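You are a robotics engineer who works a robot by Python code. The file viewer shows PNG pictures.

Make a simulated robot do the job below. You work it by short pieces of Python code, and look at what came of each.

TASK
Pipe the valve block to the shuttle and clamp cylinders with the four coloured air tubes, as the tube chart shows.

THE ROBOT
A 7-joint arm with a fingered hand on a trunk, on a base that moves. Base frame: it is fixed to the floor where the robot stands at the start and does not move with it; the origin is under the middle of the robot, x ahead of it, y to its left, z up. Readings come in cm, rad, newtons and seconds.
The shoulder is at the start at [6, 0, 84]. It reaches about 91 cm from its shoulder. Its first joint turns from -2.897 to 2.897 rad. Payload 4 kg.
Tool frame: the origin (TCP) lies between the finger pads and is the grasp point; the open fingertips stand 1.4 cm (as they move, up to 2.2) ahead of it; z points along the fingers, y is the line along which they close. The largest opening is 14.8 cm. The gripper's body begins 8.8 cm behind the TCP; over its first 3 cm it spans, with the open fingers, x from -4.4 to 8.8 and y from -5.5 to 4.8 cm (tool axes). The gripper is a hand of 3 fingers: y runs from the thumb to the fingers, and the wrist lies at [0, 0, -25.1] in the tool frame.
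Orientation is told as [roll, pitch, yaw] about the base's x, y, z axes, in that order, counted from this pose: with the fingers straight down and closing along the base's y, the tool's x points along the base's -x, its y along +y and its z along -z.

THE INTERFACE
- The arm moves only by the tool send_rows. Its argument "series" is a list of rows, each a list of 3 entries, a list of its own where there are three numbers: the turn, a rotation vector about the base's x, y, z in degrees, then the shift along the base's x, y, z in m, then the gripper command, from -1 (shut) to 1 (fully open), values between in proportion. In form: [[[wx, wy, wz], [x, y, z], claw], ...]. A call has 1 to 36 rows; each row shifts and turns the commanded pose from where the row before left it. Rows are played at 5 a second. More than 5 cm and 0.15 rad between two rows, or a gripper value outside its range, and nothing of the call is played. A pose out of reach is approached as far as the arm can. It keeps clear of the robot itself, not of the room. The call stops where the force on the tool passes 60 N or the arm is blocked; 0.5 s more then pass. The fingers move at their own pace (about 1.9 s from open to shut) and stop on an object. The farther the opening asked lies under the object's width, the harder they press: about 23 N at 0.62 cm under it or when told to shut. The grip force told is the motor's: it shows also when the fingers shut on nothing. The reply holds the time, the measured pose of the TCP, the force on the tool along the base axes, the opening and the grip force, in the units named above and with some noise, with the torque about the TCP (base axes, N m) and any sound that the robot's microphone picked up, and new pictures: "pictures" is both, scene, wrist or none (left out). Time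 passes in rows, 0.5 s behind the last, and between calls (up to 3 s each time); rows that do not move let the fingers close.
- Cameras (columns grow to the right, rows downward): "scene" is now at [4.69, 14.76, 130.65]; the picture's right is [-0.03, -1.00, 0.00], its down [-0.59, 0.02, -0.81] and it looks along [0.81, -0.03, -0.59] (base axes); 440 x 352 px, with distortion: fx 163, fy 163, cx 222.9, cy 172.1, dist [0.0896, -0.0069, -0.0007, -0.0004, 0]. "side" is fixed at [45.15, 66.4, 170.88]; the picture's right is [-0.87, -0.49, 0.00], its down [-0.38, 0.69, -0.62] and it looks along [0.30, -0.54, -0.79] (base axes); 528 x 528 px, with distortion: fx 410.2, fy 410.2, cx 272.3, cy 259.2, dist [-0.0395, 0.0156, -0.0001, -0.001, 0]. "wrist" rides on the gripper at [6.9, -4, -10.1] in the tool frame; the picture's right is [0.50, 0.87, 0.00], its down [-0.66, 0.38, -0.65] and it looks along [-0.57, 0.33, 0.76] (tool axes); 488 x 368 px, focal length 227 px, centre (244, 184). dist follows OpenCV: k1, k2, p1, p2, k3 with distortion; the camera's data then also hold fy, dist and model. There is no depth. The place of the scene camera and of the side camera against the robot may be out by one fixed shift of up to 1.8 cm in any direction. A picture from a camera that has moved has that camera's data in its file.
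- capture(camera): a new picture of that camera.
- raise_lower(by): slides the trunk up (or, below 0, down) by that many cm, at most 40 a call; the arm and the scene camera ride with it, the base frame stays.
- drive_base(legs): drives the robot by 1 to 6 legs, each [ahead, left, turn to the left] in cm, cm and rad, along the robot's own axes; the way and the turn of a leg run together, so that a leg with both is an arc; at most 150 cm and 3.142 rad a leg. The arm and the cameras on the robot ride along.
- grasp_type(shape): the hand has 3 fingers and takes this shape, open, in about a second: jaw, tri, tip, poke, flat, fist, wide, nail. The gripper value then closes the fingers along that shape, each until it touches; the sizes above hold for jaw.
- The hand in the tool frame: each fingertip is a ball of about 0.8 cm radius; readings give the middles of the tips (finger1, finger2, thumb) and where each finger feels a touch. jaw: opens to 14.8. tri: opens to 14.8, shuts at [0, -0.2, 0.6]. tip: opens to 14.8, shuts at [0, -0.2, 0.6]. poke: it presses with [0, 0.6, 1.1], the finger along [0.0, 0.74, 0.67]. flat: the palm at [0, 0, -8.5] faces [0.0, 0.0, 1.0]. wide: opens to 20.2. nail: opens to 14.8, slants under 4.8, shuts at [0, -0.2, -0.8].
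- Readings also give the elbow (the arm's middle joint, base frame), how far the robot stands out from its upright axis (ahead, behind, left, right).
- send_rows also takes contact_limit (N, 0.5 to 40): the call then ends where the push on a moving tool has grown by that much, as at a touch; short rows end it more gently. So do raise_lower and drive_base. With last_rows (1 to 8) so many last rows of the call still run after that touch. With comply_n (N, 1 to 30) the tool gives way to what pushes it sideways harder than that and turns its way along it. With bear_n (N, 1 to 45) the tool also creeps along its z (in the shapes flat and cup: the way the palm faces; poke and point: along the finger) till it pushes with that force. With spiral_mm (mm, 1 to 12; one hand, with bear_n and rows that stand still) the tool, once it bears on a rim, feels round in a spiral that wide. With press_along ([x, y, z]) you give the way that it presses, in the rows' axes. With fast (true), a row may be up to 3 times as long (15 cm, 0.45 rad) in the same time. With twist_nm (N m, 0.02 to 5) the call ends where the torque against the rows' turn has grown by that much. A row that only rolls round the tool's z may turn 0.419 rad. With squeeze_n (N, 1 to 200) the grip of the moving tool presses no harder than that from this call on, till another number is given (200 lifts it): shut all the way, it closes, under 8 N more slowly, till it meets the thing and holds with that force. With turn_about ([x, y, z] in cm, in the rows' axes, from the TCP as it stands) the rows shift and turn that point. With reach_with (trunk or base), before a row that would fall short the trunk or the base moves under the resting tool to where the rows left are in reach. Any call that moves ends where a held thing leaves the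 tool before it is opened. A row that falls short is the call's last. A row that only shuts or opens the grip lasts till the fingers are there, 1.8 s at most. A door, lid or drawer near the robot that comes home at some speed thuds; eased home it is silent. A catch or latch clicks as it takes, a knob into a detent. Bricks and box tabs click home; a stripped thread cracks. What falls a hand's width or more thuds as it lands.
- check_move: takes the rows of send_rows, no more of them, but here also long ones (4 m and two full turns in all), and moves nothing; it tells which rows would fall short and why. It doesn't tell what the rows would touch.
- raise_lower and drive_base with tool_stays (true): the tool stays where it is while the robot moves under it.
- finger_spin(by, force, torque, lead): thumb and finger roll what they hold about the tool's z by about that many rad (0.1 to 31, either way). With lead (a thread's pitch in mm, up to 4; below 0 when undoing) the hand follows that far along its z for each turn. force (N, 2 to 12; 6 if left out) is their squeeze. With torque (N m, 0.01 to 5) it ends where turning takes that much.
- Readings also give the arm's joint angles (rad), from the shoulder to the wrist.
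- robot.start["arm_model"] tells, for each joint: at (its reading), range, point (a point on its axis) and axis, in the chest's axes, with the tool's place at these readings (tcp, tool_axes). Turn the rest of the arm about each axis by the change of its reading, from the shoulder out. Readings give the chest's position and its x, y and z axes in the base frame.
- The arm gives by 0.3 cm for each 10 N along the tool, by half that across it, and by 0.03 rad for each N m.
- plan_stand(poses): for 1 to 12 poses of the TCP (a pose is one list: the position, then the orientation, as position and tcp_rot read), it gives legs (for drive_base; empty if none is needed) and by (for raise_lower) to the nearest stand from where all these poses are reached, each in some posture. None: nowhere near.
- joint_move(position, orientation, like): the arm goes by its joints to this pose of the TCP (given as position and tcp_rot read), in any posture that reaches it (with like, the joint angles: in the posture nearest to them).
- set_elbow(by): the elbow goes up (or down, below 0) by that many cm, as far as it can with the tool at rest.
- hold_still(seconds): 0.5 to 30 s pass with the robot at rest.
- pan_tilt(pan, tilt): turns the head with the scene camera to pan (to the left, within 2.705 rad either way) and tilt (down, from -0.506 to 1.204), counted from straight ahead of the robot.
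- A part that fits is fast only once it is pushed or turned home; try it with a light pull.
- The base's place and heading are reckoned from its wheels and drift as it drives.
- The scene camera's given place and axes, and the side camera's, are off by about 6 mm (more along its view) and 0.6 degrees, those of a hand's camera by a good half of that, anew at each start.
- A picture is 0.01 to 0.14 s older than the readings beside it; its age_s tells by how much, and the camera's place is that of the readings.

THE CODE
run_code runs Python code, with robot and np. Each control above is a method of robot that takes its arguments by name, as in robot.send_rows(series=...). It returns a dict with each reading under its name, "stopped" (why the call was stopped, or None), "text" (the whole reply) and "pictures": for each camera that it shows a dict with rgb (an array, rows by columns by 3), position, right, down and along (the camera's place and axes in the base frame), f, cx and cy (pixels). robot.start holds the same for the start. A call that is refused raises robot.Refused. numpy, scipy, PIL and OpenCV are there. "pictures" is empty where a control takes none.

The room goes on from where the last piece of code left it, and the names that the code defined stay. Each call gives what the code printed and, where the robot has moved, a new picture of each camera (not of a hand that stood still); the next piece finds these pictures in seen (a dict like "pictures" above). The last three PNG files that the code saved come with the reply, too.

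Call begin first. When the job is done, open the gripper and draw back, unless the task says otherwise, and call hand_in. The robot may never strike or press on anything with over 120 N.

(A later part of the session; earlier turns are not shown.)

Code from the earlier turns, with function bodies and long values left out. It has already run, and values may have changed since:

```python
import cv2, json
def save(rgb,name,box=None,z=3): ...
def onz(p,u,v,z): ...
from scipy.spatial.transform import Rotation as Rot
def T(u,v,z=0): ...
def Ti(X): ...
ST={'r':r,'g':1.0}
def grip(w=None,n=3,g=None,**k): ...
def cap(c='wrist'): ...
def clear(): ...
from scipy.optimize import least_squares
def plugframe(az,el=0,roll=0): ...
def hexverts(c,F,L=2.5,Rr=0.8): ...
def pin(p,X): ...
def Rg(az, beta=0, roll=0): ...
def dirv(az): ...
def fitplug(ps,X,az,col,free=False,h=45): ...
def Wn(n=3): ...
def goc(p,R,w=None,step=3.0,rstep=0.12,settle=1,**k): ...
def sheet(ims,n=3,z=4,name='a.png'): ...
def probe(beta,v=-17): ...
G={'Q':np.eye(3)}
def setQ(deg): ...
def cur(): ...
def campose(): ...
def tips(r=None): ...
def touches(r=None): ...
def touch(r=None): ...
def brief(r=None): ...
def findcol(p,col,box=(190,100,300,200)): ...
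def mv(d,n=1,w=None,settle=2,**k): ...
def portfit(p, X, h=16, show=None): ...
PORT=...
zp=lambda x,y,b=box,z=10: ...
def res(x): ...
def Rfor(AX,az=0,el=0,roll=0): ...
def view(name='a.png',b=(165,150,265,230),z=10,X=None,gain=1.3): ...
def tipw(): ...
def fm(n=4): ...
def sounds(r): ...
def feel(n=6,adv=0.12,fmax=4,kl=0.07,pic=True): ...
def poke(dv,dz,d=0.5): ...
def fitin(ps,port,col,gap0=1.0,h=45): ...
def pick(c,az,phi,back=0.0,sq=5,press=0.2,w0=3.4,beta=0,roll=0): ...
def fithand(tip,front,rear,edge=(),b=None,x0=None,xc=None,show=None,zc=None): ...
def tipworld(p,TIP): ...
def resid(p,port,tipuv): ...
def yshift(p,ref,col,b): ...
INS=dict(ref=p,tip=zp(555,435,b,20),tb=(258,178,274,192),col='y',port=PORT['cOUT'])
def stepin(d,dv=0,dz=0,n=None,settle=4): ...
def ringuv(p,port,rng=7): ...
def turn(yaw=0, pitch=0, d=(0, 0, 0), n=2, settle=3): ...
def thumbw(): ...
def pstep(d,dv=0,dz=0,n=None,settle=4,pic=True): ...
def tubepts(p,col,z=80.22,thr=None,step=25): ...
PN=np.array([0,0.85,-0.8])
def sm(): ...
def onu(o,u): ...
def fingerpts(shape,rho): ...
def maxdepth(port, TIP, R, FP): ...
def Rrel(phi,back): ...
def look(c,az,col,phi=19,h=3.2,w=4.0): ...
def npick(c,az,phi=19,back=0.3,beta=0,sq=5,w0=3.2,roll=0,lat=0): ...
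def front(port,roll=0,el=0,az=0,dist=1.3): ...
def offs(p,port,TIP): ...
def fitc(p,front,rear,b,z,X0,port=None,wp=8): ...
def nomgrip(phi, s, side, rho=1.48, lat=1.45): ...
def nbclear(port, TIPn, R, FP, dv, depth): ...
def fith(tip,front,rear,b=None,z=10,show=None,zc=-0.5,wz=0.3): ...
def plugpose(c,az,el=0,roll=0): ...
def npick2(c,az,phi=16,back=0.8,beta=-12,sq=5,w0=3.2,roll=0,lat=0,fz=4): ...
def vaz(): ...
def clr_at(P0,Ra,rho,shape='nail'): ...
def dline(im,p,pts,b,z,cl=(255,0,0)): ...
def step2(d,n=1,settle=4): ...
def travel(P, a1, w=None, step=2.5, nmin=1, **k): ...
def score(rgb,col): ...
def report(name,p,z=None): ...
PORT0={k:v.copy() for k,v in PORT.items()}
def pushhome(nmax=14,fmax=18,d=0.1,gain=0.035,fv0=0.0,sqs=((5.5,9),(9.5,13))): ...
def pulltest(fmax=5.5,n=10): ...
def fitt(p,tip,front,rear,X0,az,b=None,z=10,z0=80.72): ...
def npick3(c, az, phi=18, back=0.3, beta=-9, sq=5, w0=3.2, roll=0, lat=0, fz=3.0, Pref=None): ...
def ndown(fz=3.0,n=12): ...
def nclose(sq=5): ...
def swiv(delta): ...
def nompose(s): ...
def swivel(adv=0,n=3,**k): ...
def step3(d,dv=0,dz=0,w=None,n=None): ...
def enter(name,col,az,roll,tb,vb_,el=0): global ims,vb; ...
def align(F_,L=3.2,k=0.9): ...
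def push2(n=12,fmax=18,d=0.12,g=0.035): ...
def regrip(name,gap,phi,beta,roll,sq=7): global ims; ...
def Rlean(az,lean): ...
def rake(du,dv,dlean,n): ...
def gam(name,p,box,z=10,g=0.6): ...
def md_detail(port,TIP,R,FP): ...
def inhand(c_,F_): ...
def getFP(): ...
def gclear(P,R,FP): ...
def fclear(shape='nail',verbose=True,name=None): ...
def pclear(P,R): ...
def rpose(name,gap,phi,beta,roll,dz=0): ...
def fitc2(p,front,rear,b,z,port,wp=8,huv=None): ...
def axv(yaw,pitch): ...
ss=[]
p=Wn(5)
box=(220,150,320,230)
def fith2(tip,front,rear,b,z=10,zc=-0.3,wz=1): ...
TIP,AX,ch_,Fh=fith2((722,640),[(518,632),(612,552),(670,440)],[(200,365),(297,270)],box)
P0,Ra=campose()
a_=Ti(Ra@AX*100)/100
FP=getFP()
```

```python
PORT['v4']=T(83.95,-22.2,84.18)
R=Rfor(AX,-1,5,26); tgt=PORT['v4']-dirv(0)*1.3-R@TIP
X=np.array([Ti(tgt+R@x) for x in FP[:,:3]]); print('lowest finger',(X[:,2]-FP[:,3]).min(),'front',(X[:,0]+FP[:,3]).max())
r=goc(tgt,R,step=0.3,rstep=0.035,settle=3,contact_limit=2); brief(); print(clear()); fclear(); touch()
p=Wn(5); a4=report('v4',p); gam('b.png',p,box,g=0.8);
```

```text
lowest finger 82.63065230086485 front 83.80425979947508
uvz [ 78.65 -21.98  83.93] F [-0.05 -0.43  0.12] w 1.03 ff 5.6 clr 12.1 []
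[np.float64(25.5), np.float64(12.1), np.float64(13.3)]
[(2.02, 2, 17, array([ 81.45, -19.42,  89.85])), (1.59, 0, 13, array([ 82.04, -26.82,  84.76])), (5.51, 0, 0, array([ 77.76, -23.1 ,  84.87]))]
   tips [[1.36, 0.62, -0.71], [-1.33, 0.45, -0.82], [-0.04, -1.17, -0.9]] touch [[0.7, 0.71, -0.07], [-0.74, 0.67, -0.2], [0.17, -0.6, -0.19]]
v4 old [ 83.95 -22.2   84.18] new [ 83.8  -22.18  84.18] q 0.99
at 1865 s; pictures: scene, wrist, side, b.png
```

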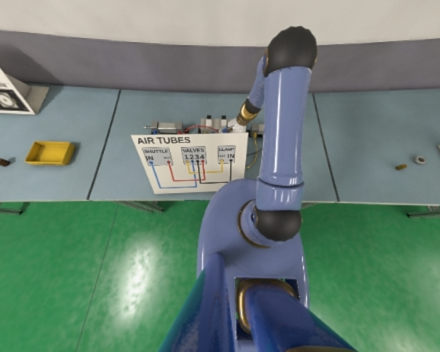

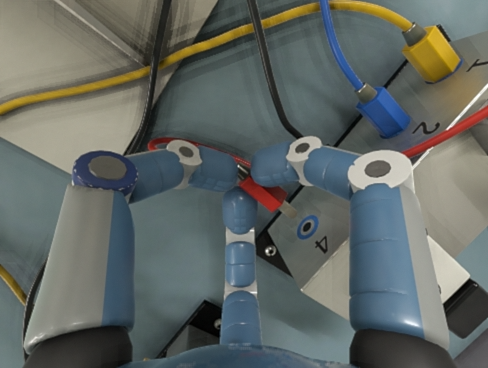

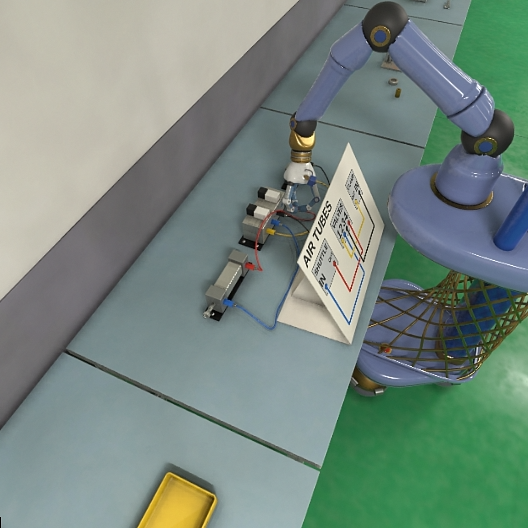

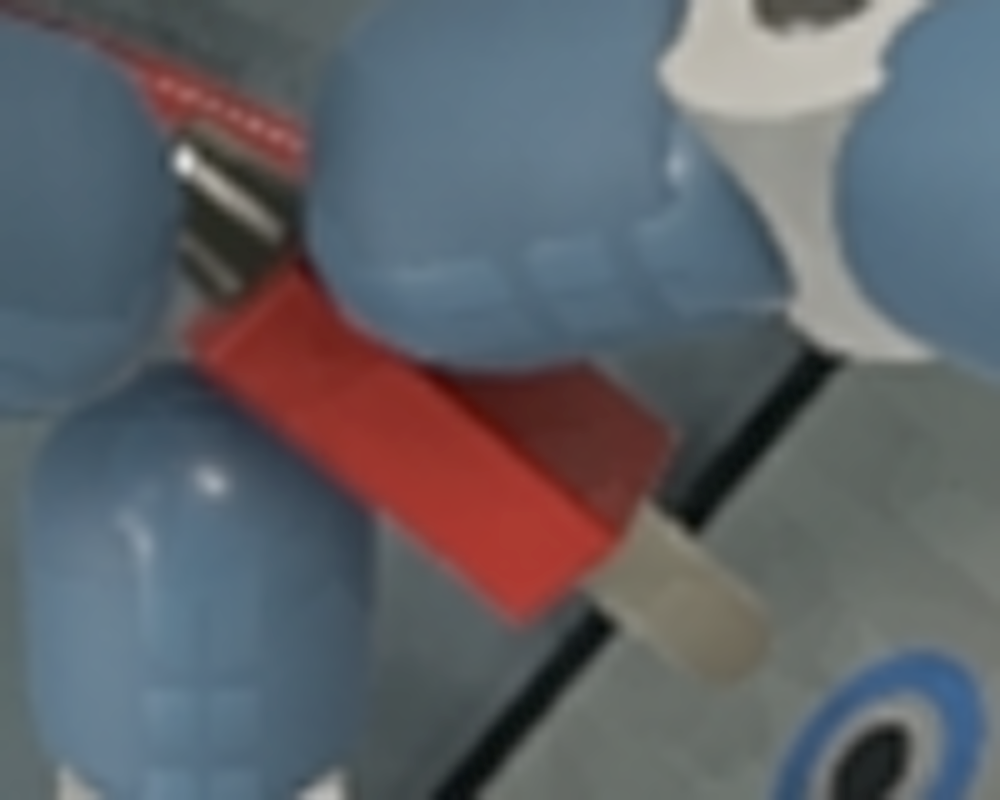

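```python
TIP,AX,ch_,Fh=fith2((722,635),[(520,630),(615,545),(674,437)],[(198,362),(298,268)],box)
PORT['v4']=onz(p,*ringuv(p,PORT['v4'])[0],84.14); print(Ti(PORT['v4']))
vb=(262,182,332,247); vb2=(225,155,325,235)
INS.update(ref=p,tip=pin(G['CT'],TIP-0.25*AX)[0],tb=(262,192,290,215),col='r',port=PORT['v4']); ims=[]
o,q=offs(p,INS['port'],TIP); print(o,q)
stepin(o[0]-0.7,o[1],o[2]); o,q=offs(Wn(3),INS['port'],TIP); print(o,q)
stepin(o[0]-0.35,o[1]*0.8,o[2]*0.8); o,q=offs(Wn(3),INS['port'],TIP); print(o,q); fclear()
F=stepin(0.15,o[1]*0.6,o[2]*0.5); o,q=offs(Wn(3),INS['port'],TIP); print(o,q)
for i in range(4):
    F=stepin(0.12,float(np.clip(o[1]*0.4,-.04,.04)),0); o,q=offs(Wn(3),INS['port'],TIP); print('    ',o,q)
    if np.linalg.norm(F)>1.0 or o[0]<-0.2: break
fclear(); touch(); sheet(ims,4,1)
```

```text
c [-0.04  1.22 -0.46] yaw 9.7 pitch -12.9 roll -61.9 rms 0.33 tip [-0.48  3.75 -1.05] s [3.39 3.09 4.84] lat [1.35 1.47 1.03]
[ 83.83 -22.19  84.14]
[ 1.34 -0.14 -0.28] 0.9916600047575256
step 0.64 -0.14 -0.28 F [ 0.22 -0.1  -0.24] w 1.03 ff 5.1 slip [0.   0.25] a,b [-1.02  0.02] q 0.99 [] T xxx
[ 0.67 -0.01  0.13] 0.9902034831731115
step 0.32 -0.01 0.10 F [-0.11 -0.05  0.01] w 1.03 ff 4.5 slip [-0.25  0.12] a,b [-0.6  -0.11] q 0.85 [] T xxx
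[0.32 0.11 0.01] 0.855650132435409
[(0.77, 2, 17, array([ 82.69, -19.67,  89.67])), (0.68, 0, 10, array([ 82.69, -26.13,  83.92])), (4.26, 0, 0, array([ 79.01, -23.36,  84.67]))]
step 0.15 0.06 0.01 F [-0.33 -0.13 -0.49] w 1.03 ff 4.9 slip [-0.25  0.12] a,b [-0.51  0.  ] q 0.83 [] T xxx
[ 0.27 -0.02 -0.06] 0.8374236094761306
step 0.12 -0.01 0.00 F [-0.2  -0.5  -0.14] w 1.03 ff 4.7 slip [-0.25  0.12] a,b [-0.34  0.02] q 0.83 [] T xxx
     [ 0.07 -0.02  0.01] 0.8250705956652722
step 0.12 -0.01 0.00 F [ 0.09 -0.25  0.1 ] w 1.03 ff 4.7 slip [-0.12  0.12] a,b [-0.26  0.02] q 0.81 [] T xxx
     [ 0.01 -0.03 -0.04] 0.8113160482631071
step 0.12 -0.01 0.00 F [-0.43 -0.29  0.53] w 1.02 ff 4.6 slip [-0.25  0.12] a,b [-0.16  0.01] q 0.82 [] T xxx
     [-0.11 -0.01  0.02] 0.8182968791074963
step 0.12 -0.00 0.00 F [-0.36 -0.41 -0.05] w 1.02 ff 4.7 slip [-0.5   0.25] a,b [-0.03  0.01] q 0.80 [] T xxx
     [-0.21 -0.03 -0.06] 0.7984541675414717
[(0.28, 2, 17, array([ 83.18, -19.53,  89.71])), (0.2, 0, 10, array([ 83.17, -25.99,  83.96])), (3.77, 0, 0, array([ 79.5 , -23.21,  84.72]))]
   tips [[1.36, 0.62, -0.71], [-1.33, 0.45, -0.82], [-0.04, -1.17, -0.9]] touch [[0.69, 0.64, -0.13], [-0.76, 0.71, -0.14], [0.08, -0.67, -0.18]]
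at 1873 s; pictures: scene, wrist, side, a.png
```

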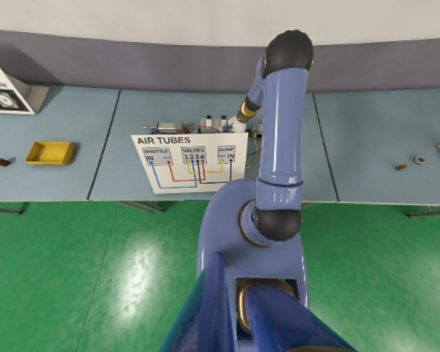

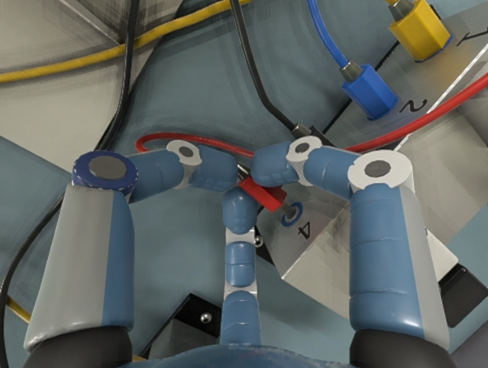

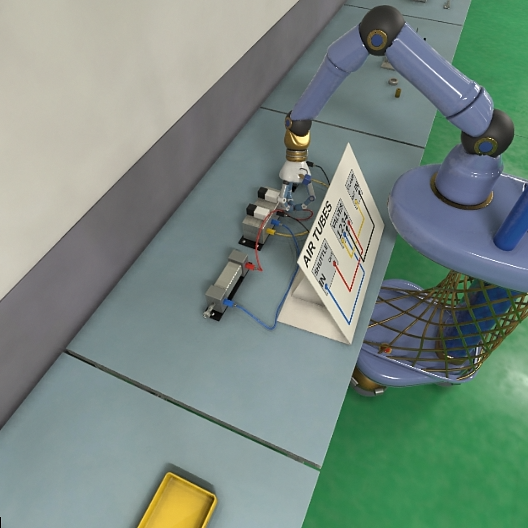

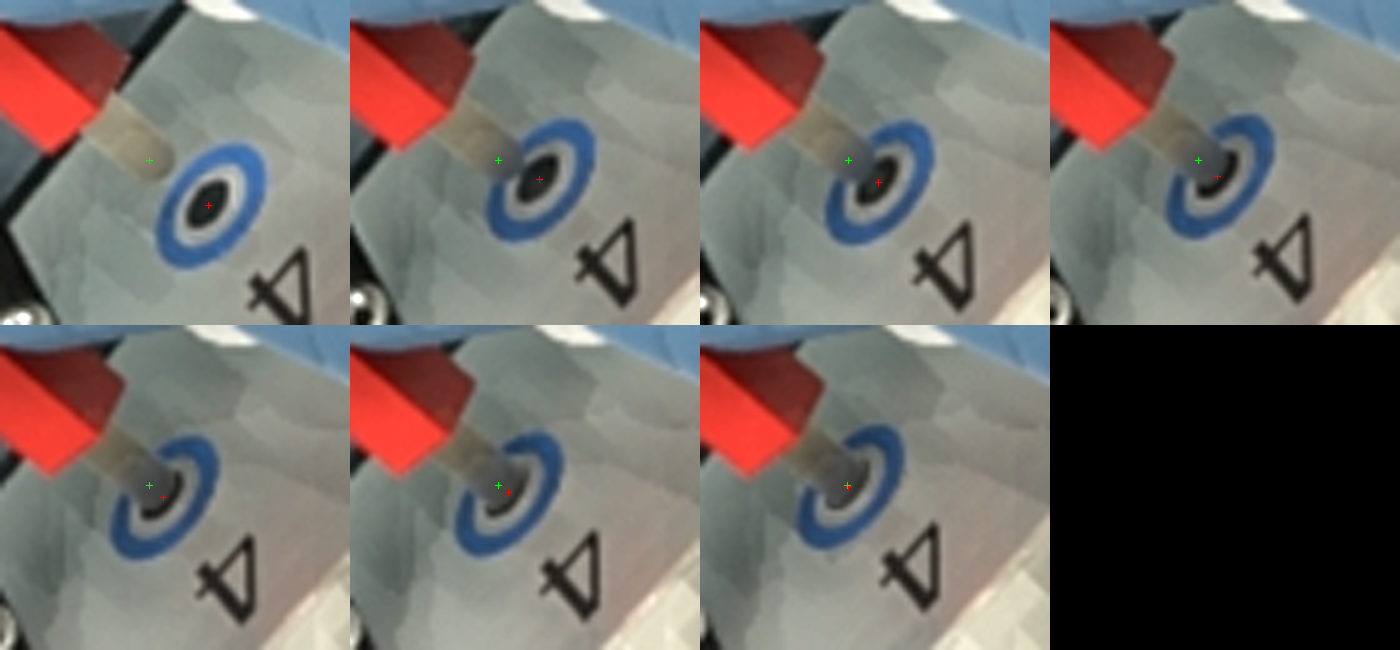

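```python
ims=[]; zz=[]; b4=(272,194,308,230)
zz.append(gam(None,Wn(5),b4,14,0.7))
for i in range(2):
    F=stepin(0.1,0,0); p=Wn(5); o,q=offs(p,INS['port'],TIP); print('    ',o,q); zz.append(gam(None,p,b4,14,0.7)); fclear()
    if np.linalg.norm(F)>1.2: break
touch(); sheet(zz,3,1); gam('b.png',p,box,g=0.8);
```

```text
step 0.10 0.00 0.00 F [-1.08 -0.24 -0.29] w 1.03 ff 5.0 slip [-0.62  0.25] a,b [ 0.03 -0.  ] q 0.80 [] T xxx
     [-0.31 -0.01 -0.  ] 0.8000320506435659
[(0.14, 2, 17, array([ 83.32, -19.6 ,  89.68])), (0.14, 0, 8, array([ 83.1 , -25.75,  83.72])), (3.63, 0, 0, array([ 79.64, -23.28,  84.69]))]
step 0.10 0.00 0.00 F [-2.81 -0.02 -0.52] w 1.02 ff 4.9 slip [-1.38  0.12] a,b [0.08 0.01] q 0.79 [] T xxx
     [-0.41 -0.05  0.02] 0.7888570232164317
[(0.12, 2, 17, array([ 83.33, -19.54,  89.61])), (0.08, 0, 10, array([ 83.32, -25.99,  83.85])), (3.75, 0, 0, array([ 79.52, -23.24,  84.62]))]
   tips [[1.36, 0.62, -0.71], [-1.33, 0.45, -0.82], [0.0, -1.3, -0.95]] touch [[0.71, 0.67, -0.1], [-0.72, 0.6, -0.17], [0.09, -0.78, -0.06]]
at 1876 s; pictures: scene, wrist, side, a.png, b.png
```

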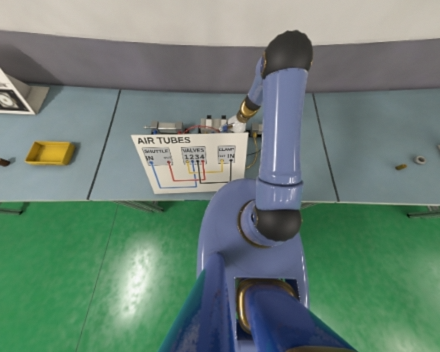

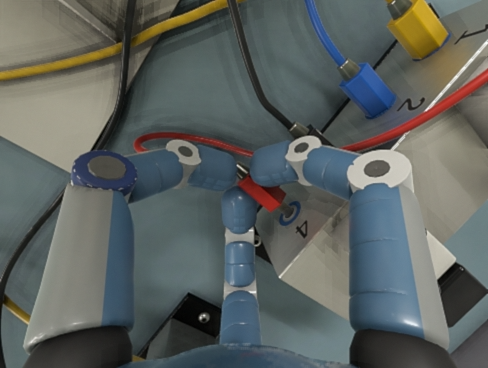

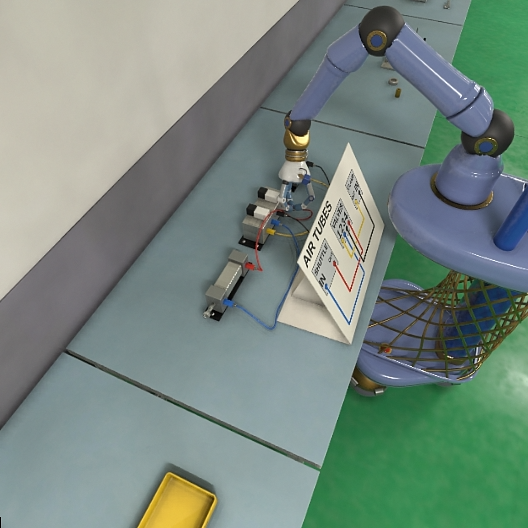

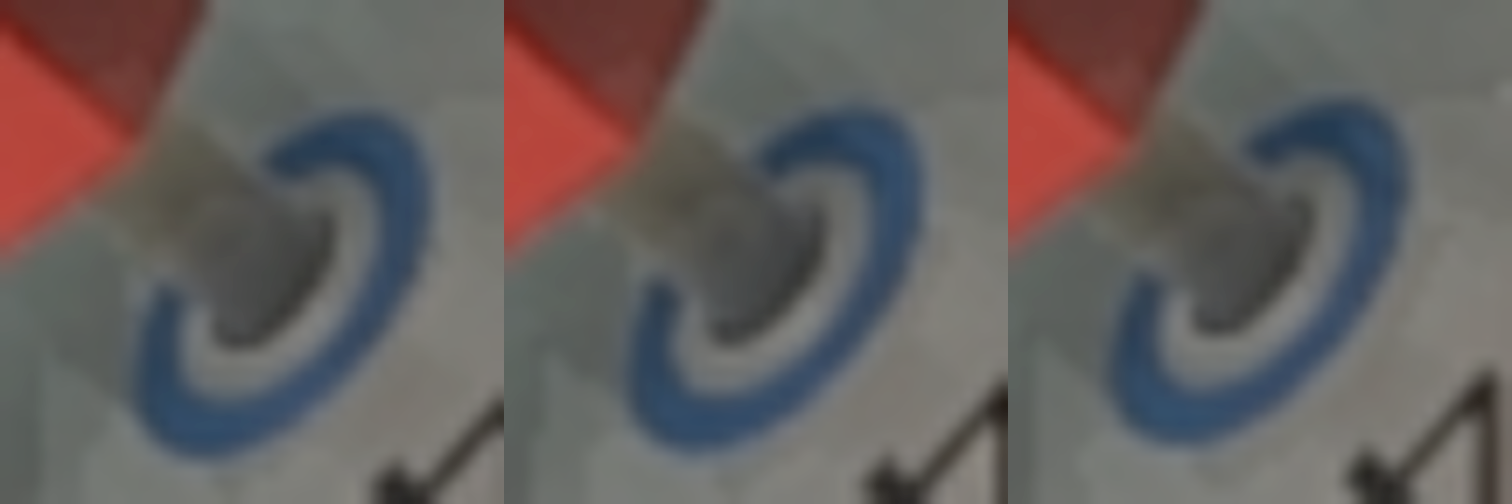

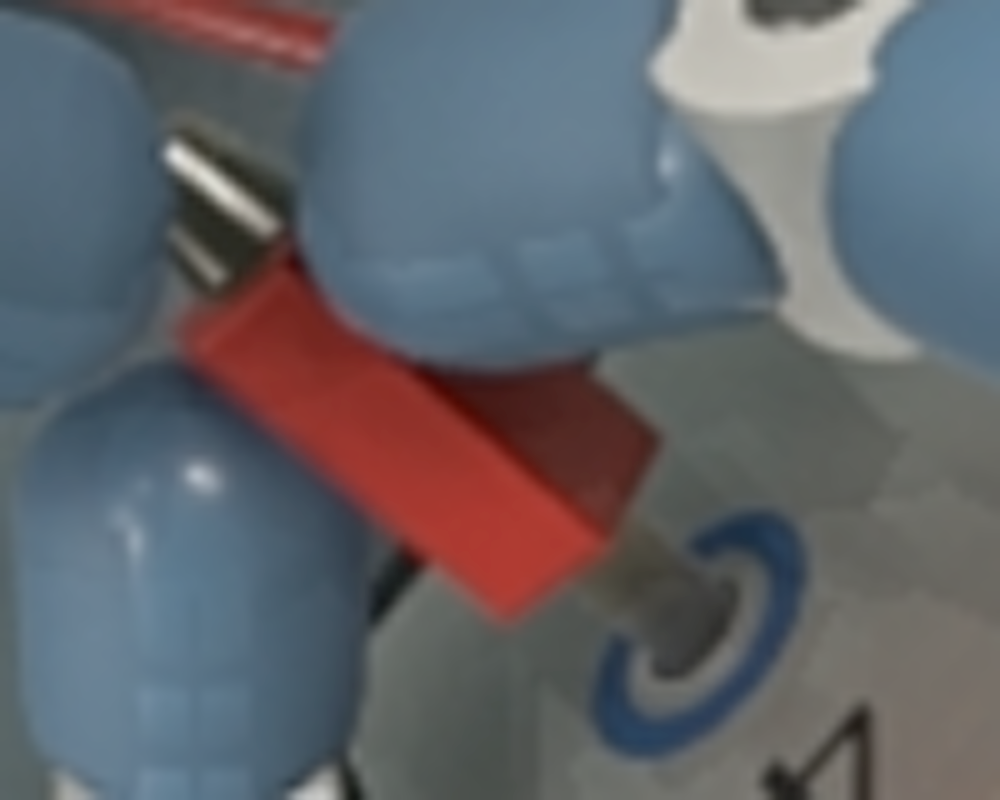

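```python
c_,F_=fitc2(p,[(505,628),(602,545),(662,437)],[(182,350),(285,258)],box,10,PORT['v4']); TIP,AX=inhand(c_,F_)
FP=getFP(); PP=np.array([0,0.65,-0.25]); Ra=campose()[1]
a_=Ti(F_[:,0]*100)/100; az0,el0=np.degrees(np.arctan2(a_[1],a_[0])),np.degrees(np.arcsin(a_[2]))
roll0=min(np.arange(15,45,0.25),key=lambda r_:np.linalg.norm(Rot.from_matrix(Rfor(AX,az0,el0,r_)@Ra.T).as_rotvec())); print(az0,el0,roll0)
print('now',md_detail(PORT0['v4'],TIP,Ra,FP))
for el in(1,4):
  for d in(0,4,8):
    T2,A2=swiv(d)
    print('el',el,'d',d,[(ro,[x[0] for x in md_detail(PORT0['v4'],T2,Rfor(A2,0,el,ro),FP)],round(float(nbclear(PORT0['v4'],T2,Rfor(A2,0,el,ro),FP,3.84,0.7)),1)) for ro in(10,14,18,26,34,42,50)])
```

```text
c [ 81.46 -22.06  84.14] az,el,roll [-4.25  2.75 21.88] range -0.11 rms 0.28 gap 1.14 port [ 83.78 -22.21  84.24]
TIP [-0.46  3.57 -1.18] AX [-0.19  0.96 -0.22] yaw 11.4 pitch -12.5
-4.252394302491522 2.7539646402741846 25.75
now [(0.38, 2, 17), (0.31, 0, 10)]
el 1 d 0 [(10, [0.53, 0.21], -0.3), (14, [0.37, 0.23], -0.0), (18, [0.38, 0.23], 0.2), (26, [0.43, 0.18], 0.7), (34, [0.51, 0.08], 1.1), (42, [0.62, -0.02], 1.5), (50, [0.69, -0.19], 1.8)]
el 1 d 4 [(10, [0.1, 0.54], -0.3), (14, [-0.01, 0.54], -0.0), (18, [0.01, 0.52], 0.2), (26, [0.08, 0.47], 0.7), (34, [0.12, 0.39], 1.1), (42, [0.25, 0.25], 1.4), (50, [0.31, 0.12], 1.8)]
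el 1 d 8 [(10, [-0.3, 0.84], -0.2), (14, [-0.37, 0.84], -0.0), (18, [-0.33, 0.82], 0.2), (26, [-0.28, 0.74], 0.6), (34, [-0.25, 0.65], 1.1), (42, [-0.17, 0.54], 1.4), (50, [-0.07, 0.39], 1.7)]
el 4 d 0 [(10, [0.66, 0.24], -0.4), (14, [0.6, 0.26], -0.1), (18, [0.58, 0.26], 0.1), (26, [0.6, 0.2], 0.5), (34, [0.66, 0.11], 1.0), (42, [0.76, 0.01], 1.3), (50, [0.82, -0.14], 1.6)]
el 4 d 4 [(10, [0.32, 0.56], -0.4), (14, [0.22, 0.55], -0.1), (18, [0.22, 0.54], 0.1), (26, [0.25, 0.48], 0.5), (34, [0.28, 0.41], 1.0), (42, [0.4, 0.27], 1.3), (50, [0.45, 0.16], 1.6)]
el 4 d 8 [(10, [-0.06, 0.86], -0.3), (14, [-0.14, 0.85], -0.1), (18, [-0.13, 0.83], 0.1), (26, [-0.1, 0.75], 0.5), (34, [-0.09, 0.65], 1.0), (42, [-0.01, 0.55], 1.3), (50, [0.08, 0.42], 1.6)]
at 1876 s; pictures: none, as the robot has not moved
```

```python
r=mv(T(-0.6,0,0),4,settle=2); brief(); touch()
r=mv(T(-1.4,0,0),5,settle=2); brief(); touch()
r=goc(*plugpose(T(78.8,-27,85.5),-3,3,10),step=0.6,rstep=0.05,settle=3,contact_limit=2); brief(); touch(); print(clear()); fclear()
p=Wn(3); im=cv2.resize(p['rgb'],None,fx=2,fy=2,interpolation=cv2.INTER_CUBIC)
for u in range(70,88,2):
    for v in range(-38,-16,2):
        uv=pin(p,T(u,v,80.2))[0]*2+.5
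        cv2.circle(im,tuple(np.round(uv).astype(int)),2,(255,255,255) if (u%10 or v%10) else (255,0,255),-1)
        if u%4==2 and v%4==2: cv2.putText(im,'%d,%d'%(u,v),tuple(np.round(uv).astype(int)+[3,-3]),0,0.4,(255,255,0),1)
save(im,'a.png',None,1.3)
```

```text
uvz [ 79.85 -22.01  83.6 ] F [-0.38  0.12  0.03] w 1.03 ff 5.4 clr 12.7 []
   tips [[1.36, 0.62, -0.71], [-1.33, 0.45, -0.82], [0.03, -1.19, -0.94]] touch [[0.7, 0.8, -0.06], [-0.7, 0.65, -0.23], [0.13, -0.69, -0.18]]
uvz [ 78.48 -22.1   83.64] F [-0.47 -0.2   0.06] w 1.03 ff 4.9 clr 11.9 []
   tips [[1.36, 0.62, -0.71], [-1.33, 0.45, -0.82], [0.03, -1.19, -0.94]] touch [[0.7, 0.72, -0.15], [-0.67, 0.68, -0.2], [0.01, -0.73, -0.19]]
uvz [ 77.71 -26.95  84.86] F [-0.67 -0.18 -0.16] w 1.03 ff 5.2 clr 12.2 []
   tips [[1.36, 0.62, -0.71], [-1.33, 0.45, -0.82], [0.03, -1.19, -0.94]] touch [[0.72, 0.69, -0.14], [-0.74, 0.73, -0.18], [0.13, -0.71, -0.22]]
[np.float64(27.0), np.float64(12.6), np.float64(12.2)]
[(2.83, 2, 17, array([ 80.76, -23.05,  89.88])), (2.64, 3, 17, array([ 82.1 , -32.53,  88.06])), (6.75, 0, 0, array([ 76.97, -27.9 ,  86.09]))]
at 1881 s; pictures: scene, wrist, side, a.png
```

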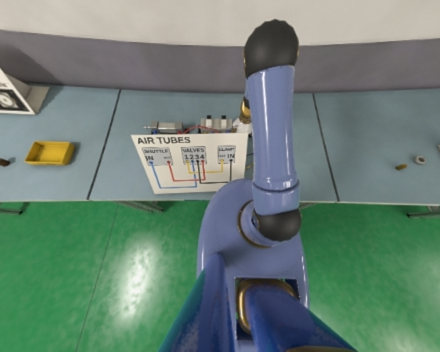

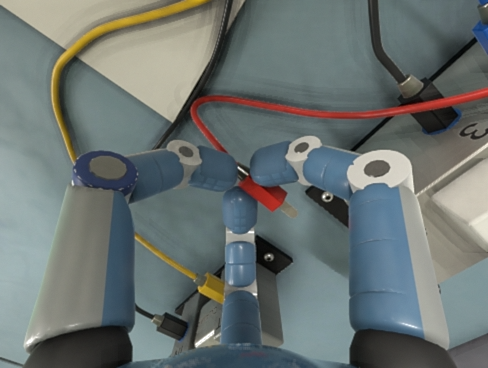

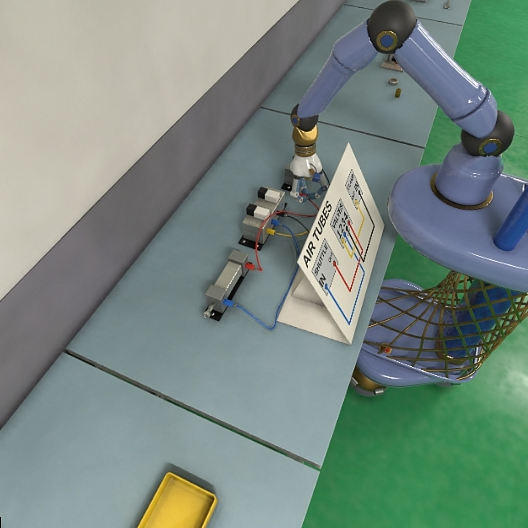

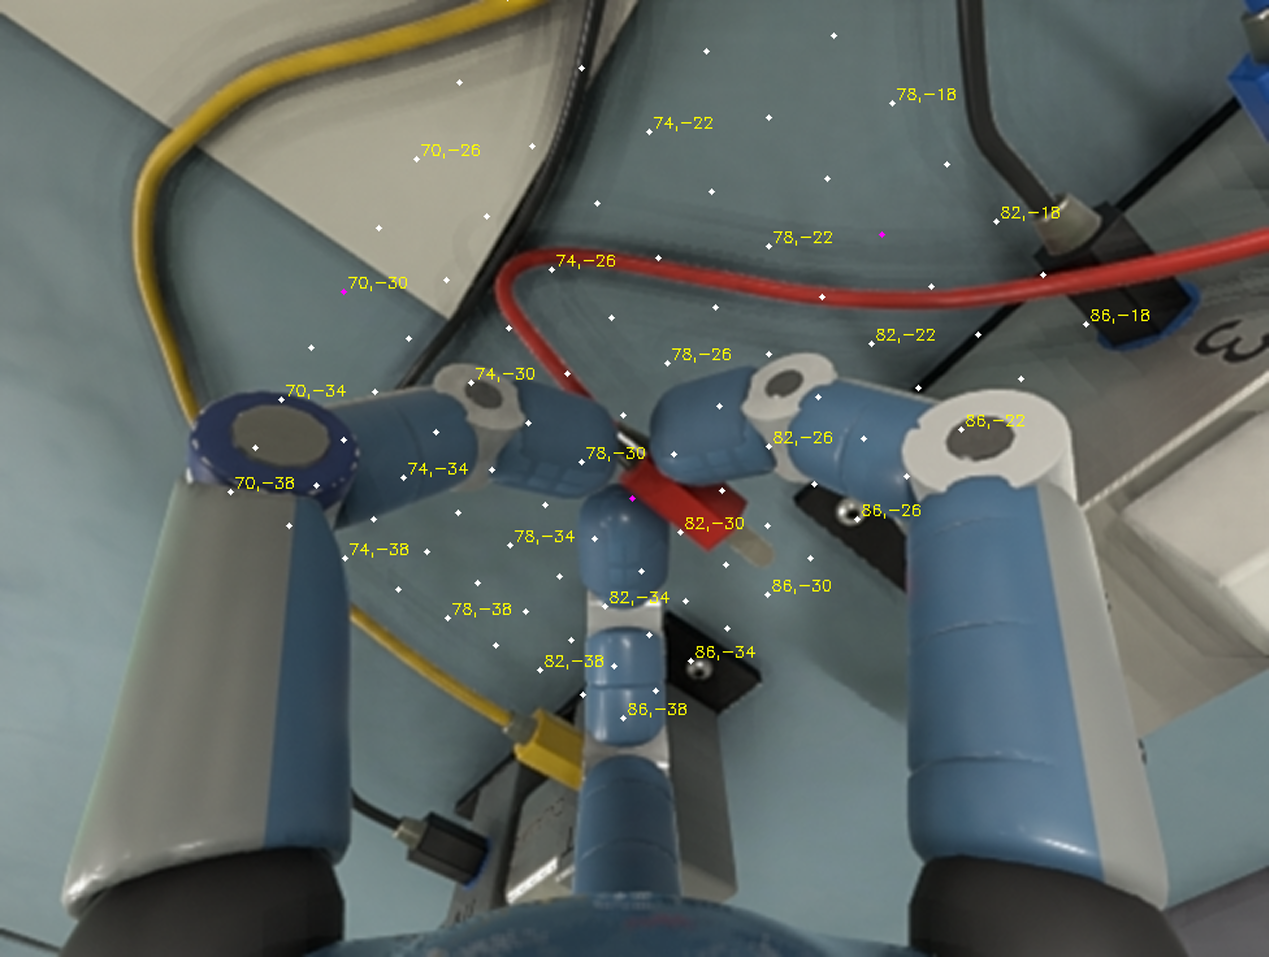

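```python
P,R=plugpose(T(79.7,-28.4,82.0),-6,5,0)
X=np.array([Ti(P+R@x) for x in FP[:,:3]]); print('lowest',(X[:,2]-FP[:,3]).min())
r=goc(P,R,step=0.5,rstep=0.05,settle=3,contact_limit=2); brief(); touch(); fclear(); print(clear())
for i in range(10):
    r=mv([0,0,-0.15],1,settle=3); F=Ti(r['mean force']); print('   z %.2f'%r['position'][2],F,r['grip_width'])
    if F[2]>0.9: break
ims=[sm()]; fclear()
r=grip(2.0,n=4); ims.append(sm()); r=grip(3.0,n=4); brief(); ims.append(sm()); fclear(); touch()
sheet(ims,3,3)
```

```text
lowest 81.42045475067864
uvz [ 78.6  -28.71  81.6 ] F [ 0.36  0.03 -0.08] w 1.03 ff 4.9 clr 11.4 []
   tips [[1.36, 0.62, -0.71], [-1.33, 0.45, -0.82], [0.03, -1.19, -0.94]] touch [[0.69, 0.68, -0.12], [-0.67, 0.75, -0.18], [0.09, -0.76, -0.12]]
[(1.23, 0, 21, array([ 81.86, -24.47,  87.49])), (1.2, 3, 17, array([ 82.63, -33.73,  85.57])), (6.63, 0, 0, array([ 77.79, -29.27,  82.7 ]))]
[np.float64(25.1), np.float64(11.4), np.float64(13.1)]
   z 81.41 [-0.09  0.21  0.3 ] 1.03
   z 81.41 [-0.1  -0.09  0.17] 1.03
   z 81.32 [ 0.18 -0.06 -0.13] 1.03
   z 81.09 [ 0.22 -0.12  0.07] 1.03
   z 80.81 [ 0.07 -0.06 -0.07] 1.03
   z 80.80 [ 0.64 -0.31  0.27] 1.03
   z 80.59 [-0.04 -0.05  0.2 ] 1.03
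   z 80.54 [-0.16 -0.11  3.27] 1.03
[(0.99, 0, 22, array([ 82.06, -24.54,  87.13])), (1.15, 3, 17, array([ 82.82, -33.65,  84.57])), (6.42, 0, 0, array([ 77.98, -29.2 ,  81.69]))]
uvz [ 78.68 -28.5   80.48] F [-0.13  0.    0.61] w 3.08 ff 0.0 clr 11.0 []
[(0.98, 0, 22, array([ 82.07, -24.4 ,  87.02])), (0.72, 3, 17, array([ 83.  , -34.06,  84.45])), (7.48, 0, 0, array([ 76.84, -29.33,  81.76]))]
   tips [[1.97, 1.16, -0.8], [-2.0, 1.12, -0.86], [-0.04, -2.27, -0.8]] touch [None, None, None]
at 1894 s; pictures: scene, wrist, side, a.png
```

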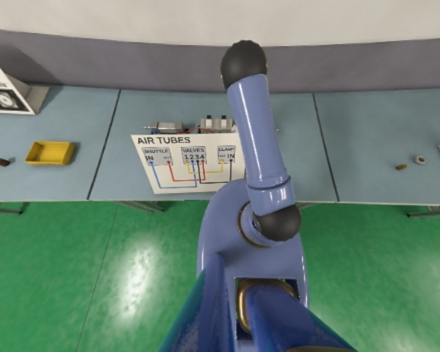

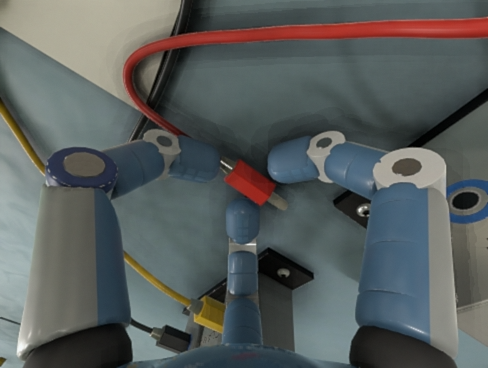

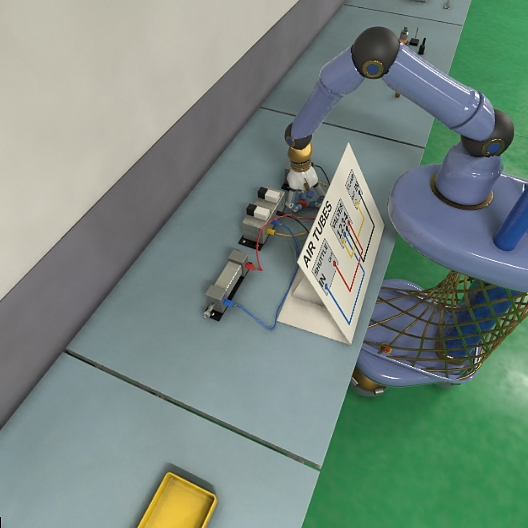

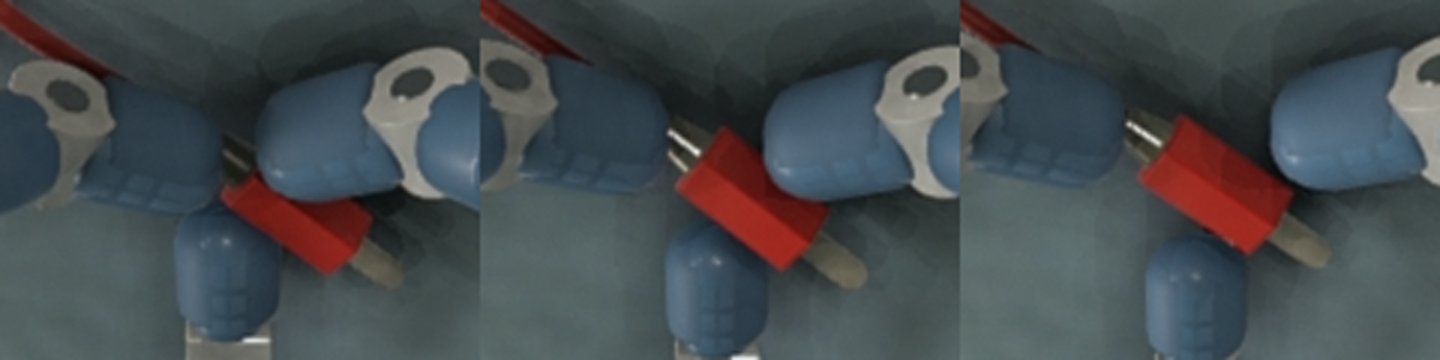

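```python
r=mv([0,0,2.5]+T(-0.4,0,0),5,contact_limit=2); brief()
r=goc(T(78.6,-29.3,84.2),Rg(12),step=0.6,rstep=0.05,settle=3,contact_limit=2); brief(); fclear(); print(clear())
p=Wn(4); X=findcol(p,'r',(215,90,290,175)); print(Ti(X)); c,az=fitplug([p],X,0,'r',h=28)
uv=pin(p,c)[0]; box=(int(uv[0])-55,int(uv[1])-42,int(uv[0])+45,int(uv[1])+38); print(box); gam('a.png',p,box,g=0.8);
```

```text
uvz [ 78.17 -28.46  82.94] F [0.04 0.1  0.27] w 3.01 ff 0.1 clr 11.8 []
uvz [ 78.57 -29.21  84.13] F [ 0.46 -0.11 -0.08] w 3.01 ff 0.1 clr 9.7 []
[(2.66, 0, 14, array([ 80.5 , -24.65,  87.71])), (1.28, 3, 15, array([ 82.59, -34.05,  88.07])), (8.19, 0, 0, array([ 76.6 , -30.31,  85.27]))]
[np.float64(27.8), np.float64(10.0), np.float64(9.7)]
[ 78.89 -29.08  80.75]
plug [ 79.13 -28.83  80.75] az -0.1 el 0.0 roll -1.8 rms 0.64
(198, 100, 298, 180)
at 1897 s; pictures: scene, wrist, side, a.png
```

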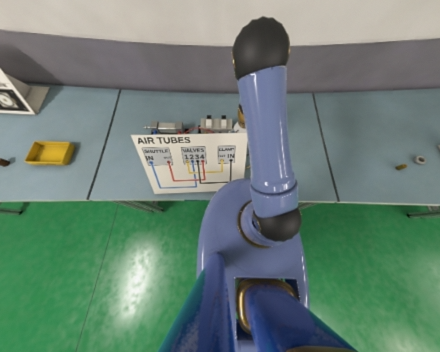

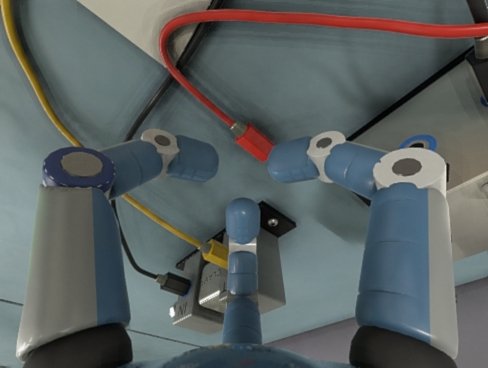

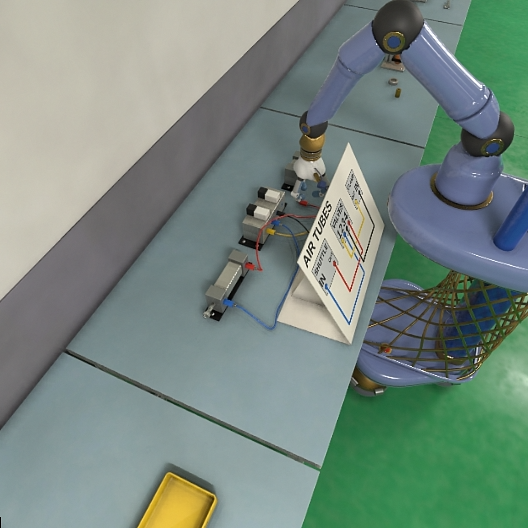

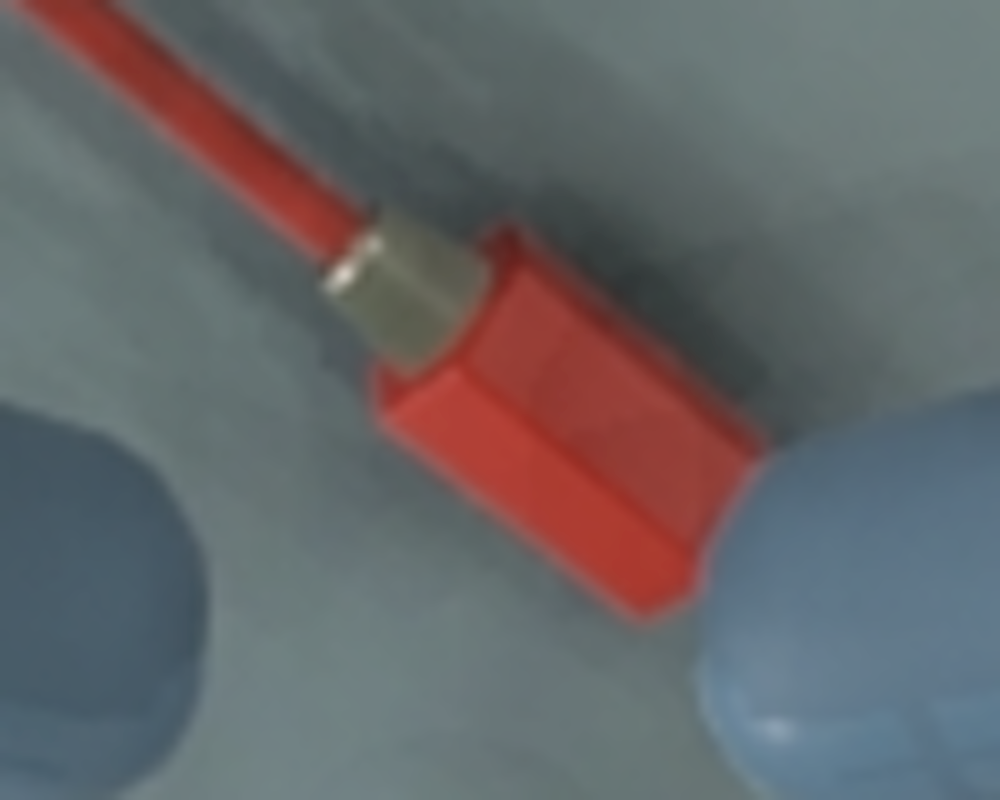

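```python
c,az=fitt(p,None,[(642,628),(697,560)],[(378,415),(460,362),(522,258),(510,222),(372,368)],c,0,b=box,z0=80.78)
el_=np.array(ST['r']['elbow']); p0,R0c=cur(); w0=p0-25.1*R0c[:,2]
for beta,roll in((-8,0),(-6,0),(-6,4),(-8,4)):
    pp=c-0.28*dirv(az); pp[2]=80.85; R=Rg(az,beta,roll)@Rot.from_euler('z',np.radians(-21)).as_matrix(); tgt=pp-R@PN
    print(beta,roll,pclear(tgt,R),gclear(tgt,R,fingerpts('nail',2.35)))
```

```text
plug [ 79.16 -28.8   80.69] az,el,roll [ -1.16   0.72 -40.34] rms 0.71
-8 0 ([4.8, 6.0], array([ 74.7 , -29.01, 104.8 ])) (8.32, array([ 78.66, -23.09,  84.34]), 'cam', array([ 70.86, -24.01,  88.92]), 3.9)
-6 0 ([5.6, 6.8], array([ 75.54, -29.03, 104.93])) (8.44, array([ 78.78, -23.09,  84.35]), 'cam', array([ 71.15, -24.02,  89.19]), 4.1)
-6 4 ([5.6, 7.0], array([ 75.51, -30.71, 104.85])) (8.56, array([ 78.78, -23.35,  84.74]), 'cam', array([ 71.13, -24.61,  89.5 ]), 4.6)
-8 4 ([4.9, 6.2], array([ 74.67, -30.68, 104.72])) (8.45, array([ 78.65, -23.35,  84.73]), 'cam', array([ 70.85, -24.58,  89.22]), 4.5)
at 1897 s; pictures: none, as the robot has not moved
```

```python
res_=npick3(c,az,phi=21,back=0.25,beta=-7,roll=2,w0=3.0); fclear(); touch()
p=Wn(4); box=(210,140,310,220); gam('a.png',p,box,g=0.8);
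```

```text
[np.float64(27.2), np.float64(6.4), np.float64(6.7)]
uvz [ 78.23 -28.9   80.62] F [ 0.18 -0.03 -0.06] w 3.01 ff 0.1 clr 5.8 []
[np.float64(26.6), np.float64(5.8), np.float64(6.4)]
[(4.05, 0, 8, array([ 79.1 , -25.15,  82.57])), (1.42, 3, 17, array([ 82.48, -33.58,  85.65])), (8.48, 0, 0, array([ 76.24, -30.29,  81.44]))]
   tips [[1.97, 1.16, -0.8], [-2.0, 1.12, -0.86], [-0.04, -2.27, -0.8]] touch [None, None, None]
at 1901 s; pictures: scene, wrist, side, a.png
```

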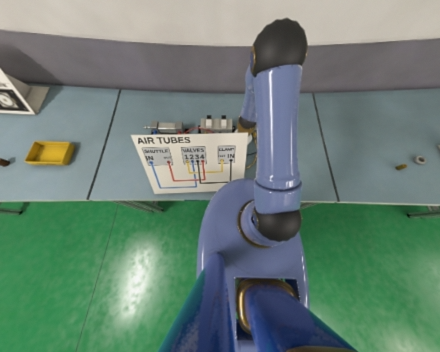

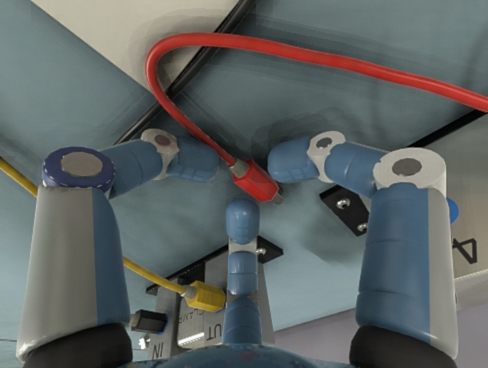

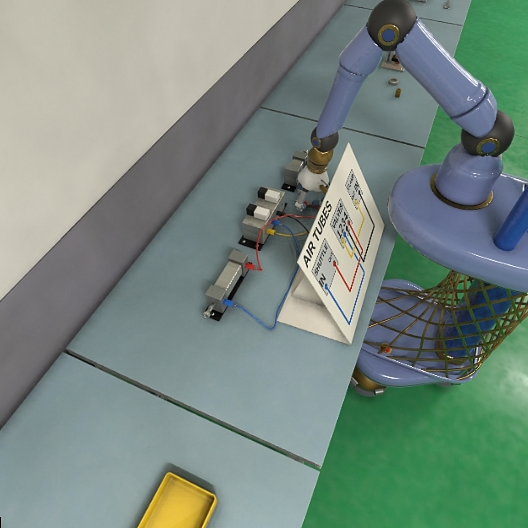

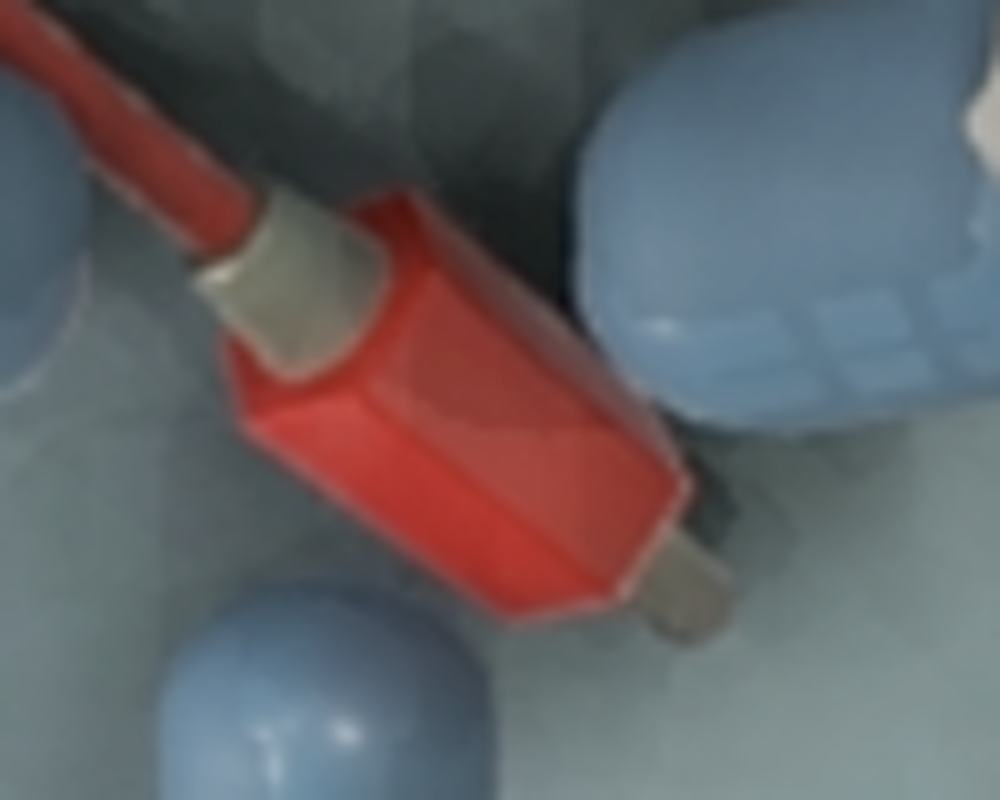

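```python
c3,az3=fitt(p,(692,603),[(510,625),(615,603),(693,490)],[(245,428),(362,390),(435,262),(410,190),(222,342)],c,az,b=box,z0=80.78)
P0,Ra=campose(); pp=c3-0.25*dirv(az3); e=pp-(P0+Ra@PN); e[2]=0; print('e',Ti(e),'along',e@dirv(az3),'lat',e@dirv(az3+90))
assert np.linalg.norm(e)<0.5
mv(e*0.9+0.04*dirv(az3+90),1); ndown(0.9); INS['col']='r'; print(clear())
ims=nclose(); sheet(ims,3,3,'a.png')
p=Wn(4); gam('b.png',p,box,g=0.8);
```

```text
plug [ 78.97 -28.72  80.87] az,el,roll [-0.51  0.29 21.41] rms 0.36
e [-0.12 -0.05  0.  ] along -0.11868748309470162 lat -0.053197014149636936
   z 80.50 [-0.05 -0.1  -0.25] ---
   z 80.50 [-0.11 -0.25  0.01] ---
   z 80.46 [-0.07 -0.1  -0.34] ---
   z 80.24 [-0.31 -0.08  1.98] --x
[np.float64(26.4), np.float64(5.7), np.float64(6.4)]
uvz [ 78.27 -28.88  80.23] F [0.   0.01 1.47] w 1.36 ff 4.5 clr 5.7 []
   tips [[1.39, 0.78, -0.77], [-1.25, 0.66, -0.82], [0.02, -1.3, -0.94]] touch [[0.91, 0.66, -0.5], [-0.78, 0.73, -0.27], None]
uvz [ 78.06 -28.89  82.45] F [ 0.01 -0.25  0.45] w 1.33 ff 5.1 clr 6.2 []
   tips [[1.39, 0.78, -0.77], [-1.25, 0.66, -0.82], [0.02, -1.3, -0.94]] touch [[0.93, 0.51, -0.56], [-0.65, 0.77, -0.37], [0.24, -0.72, -0.63]]
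at 1913 s; pictures: scene, wrist, side, a.png, b.png
```

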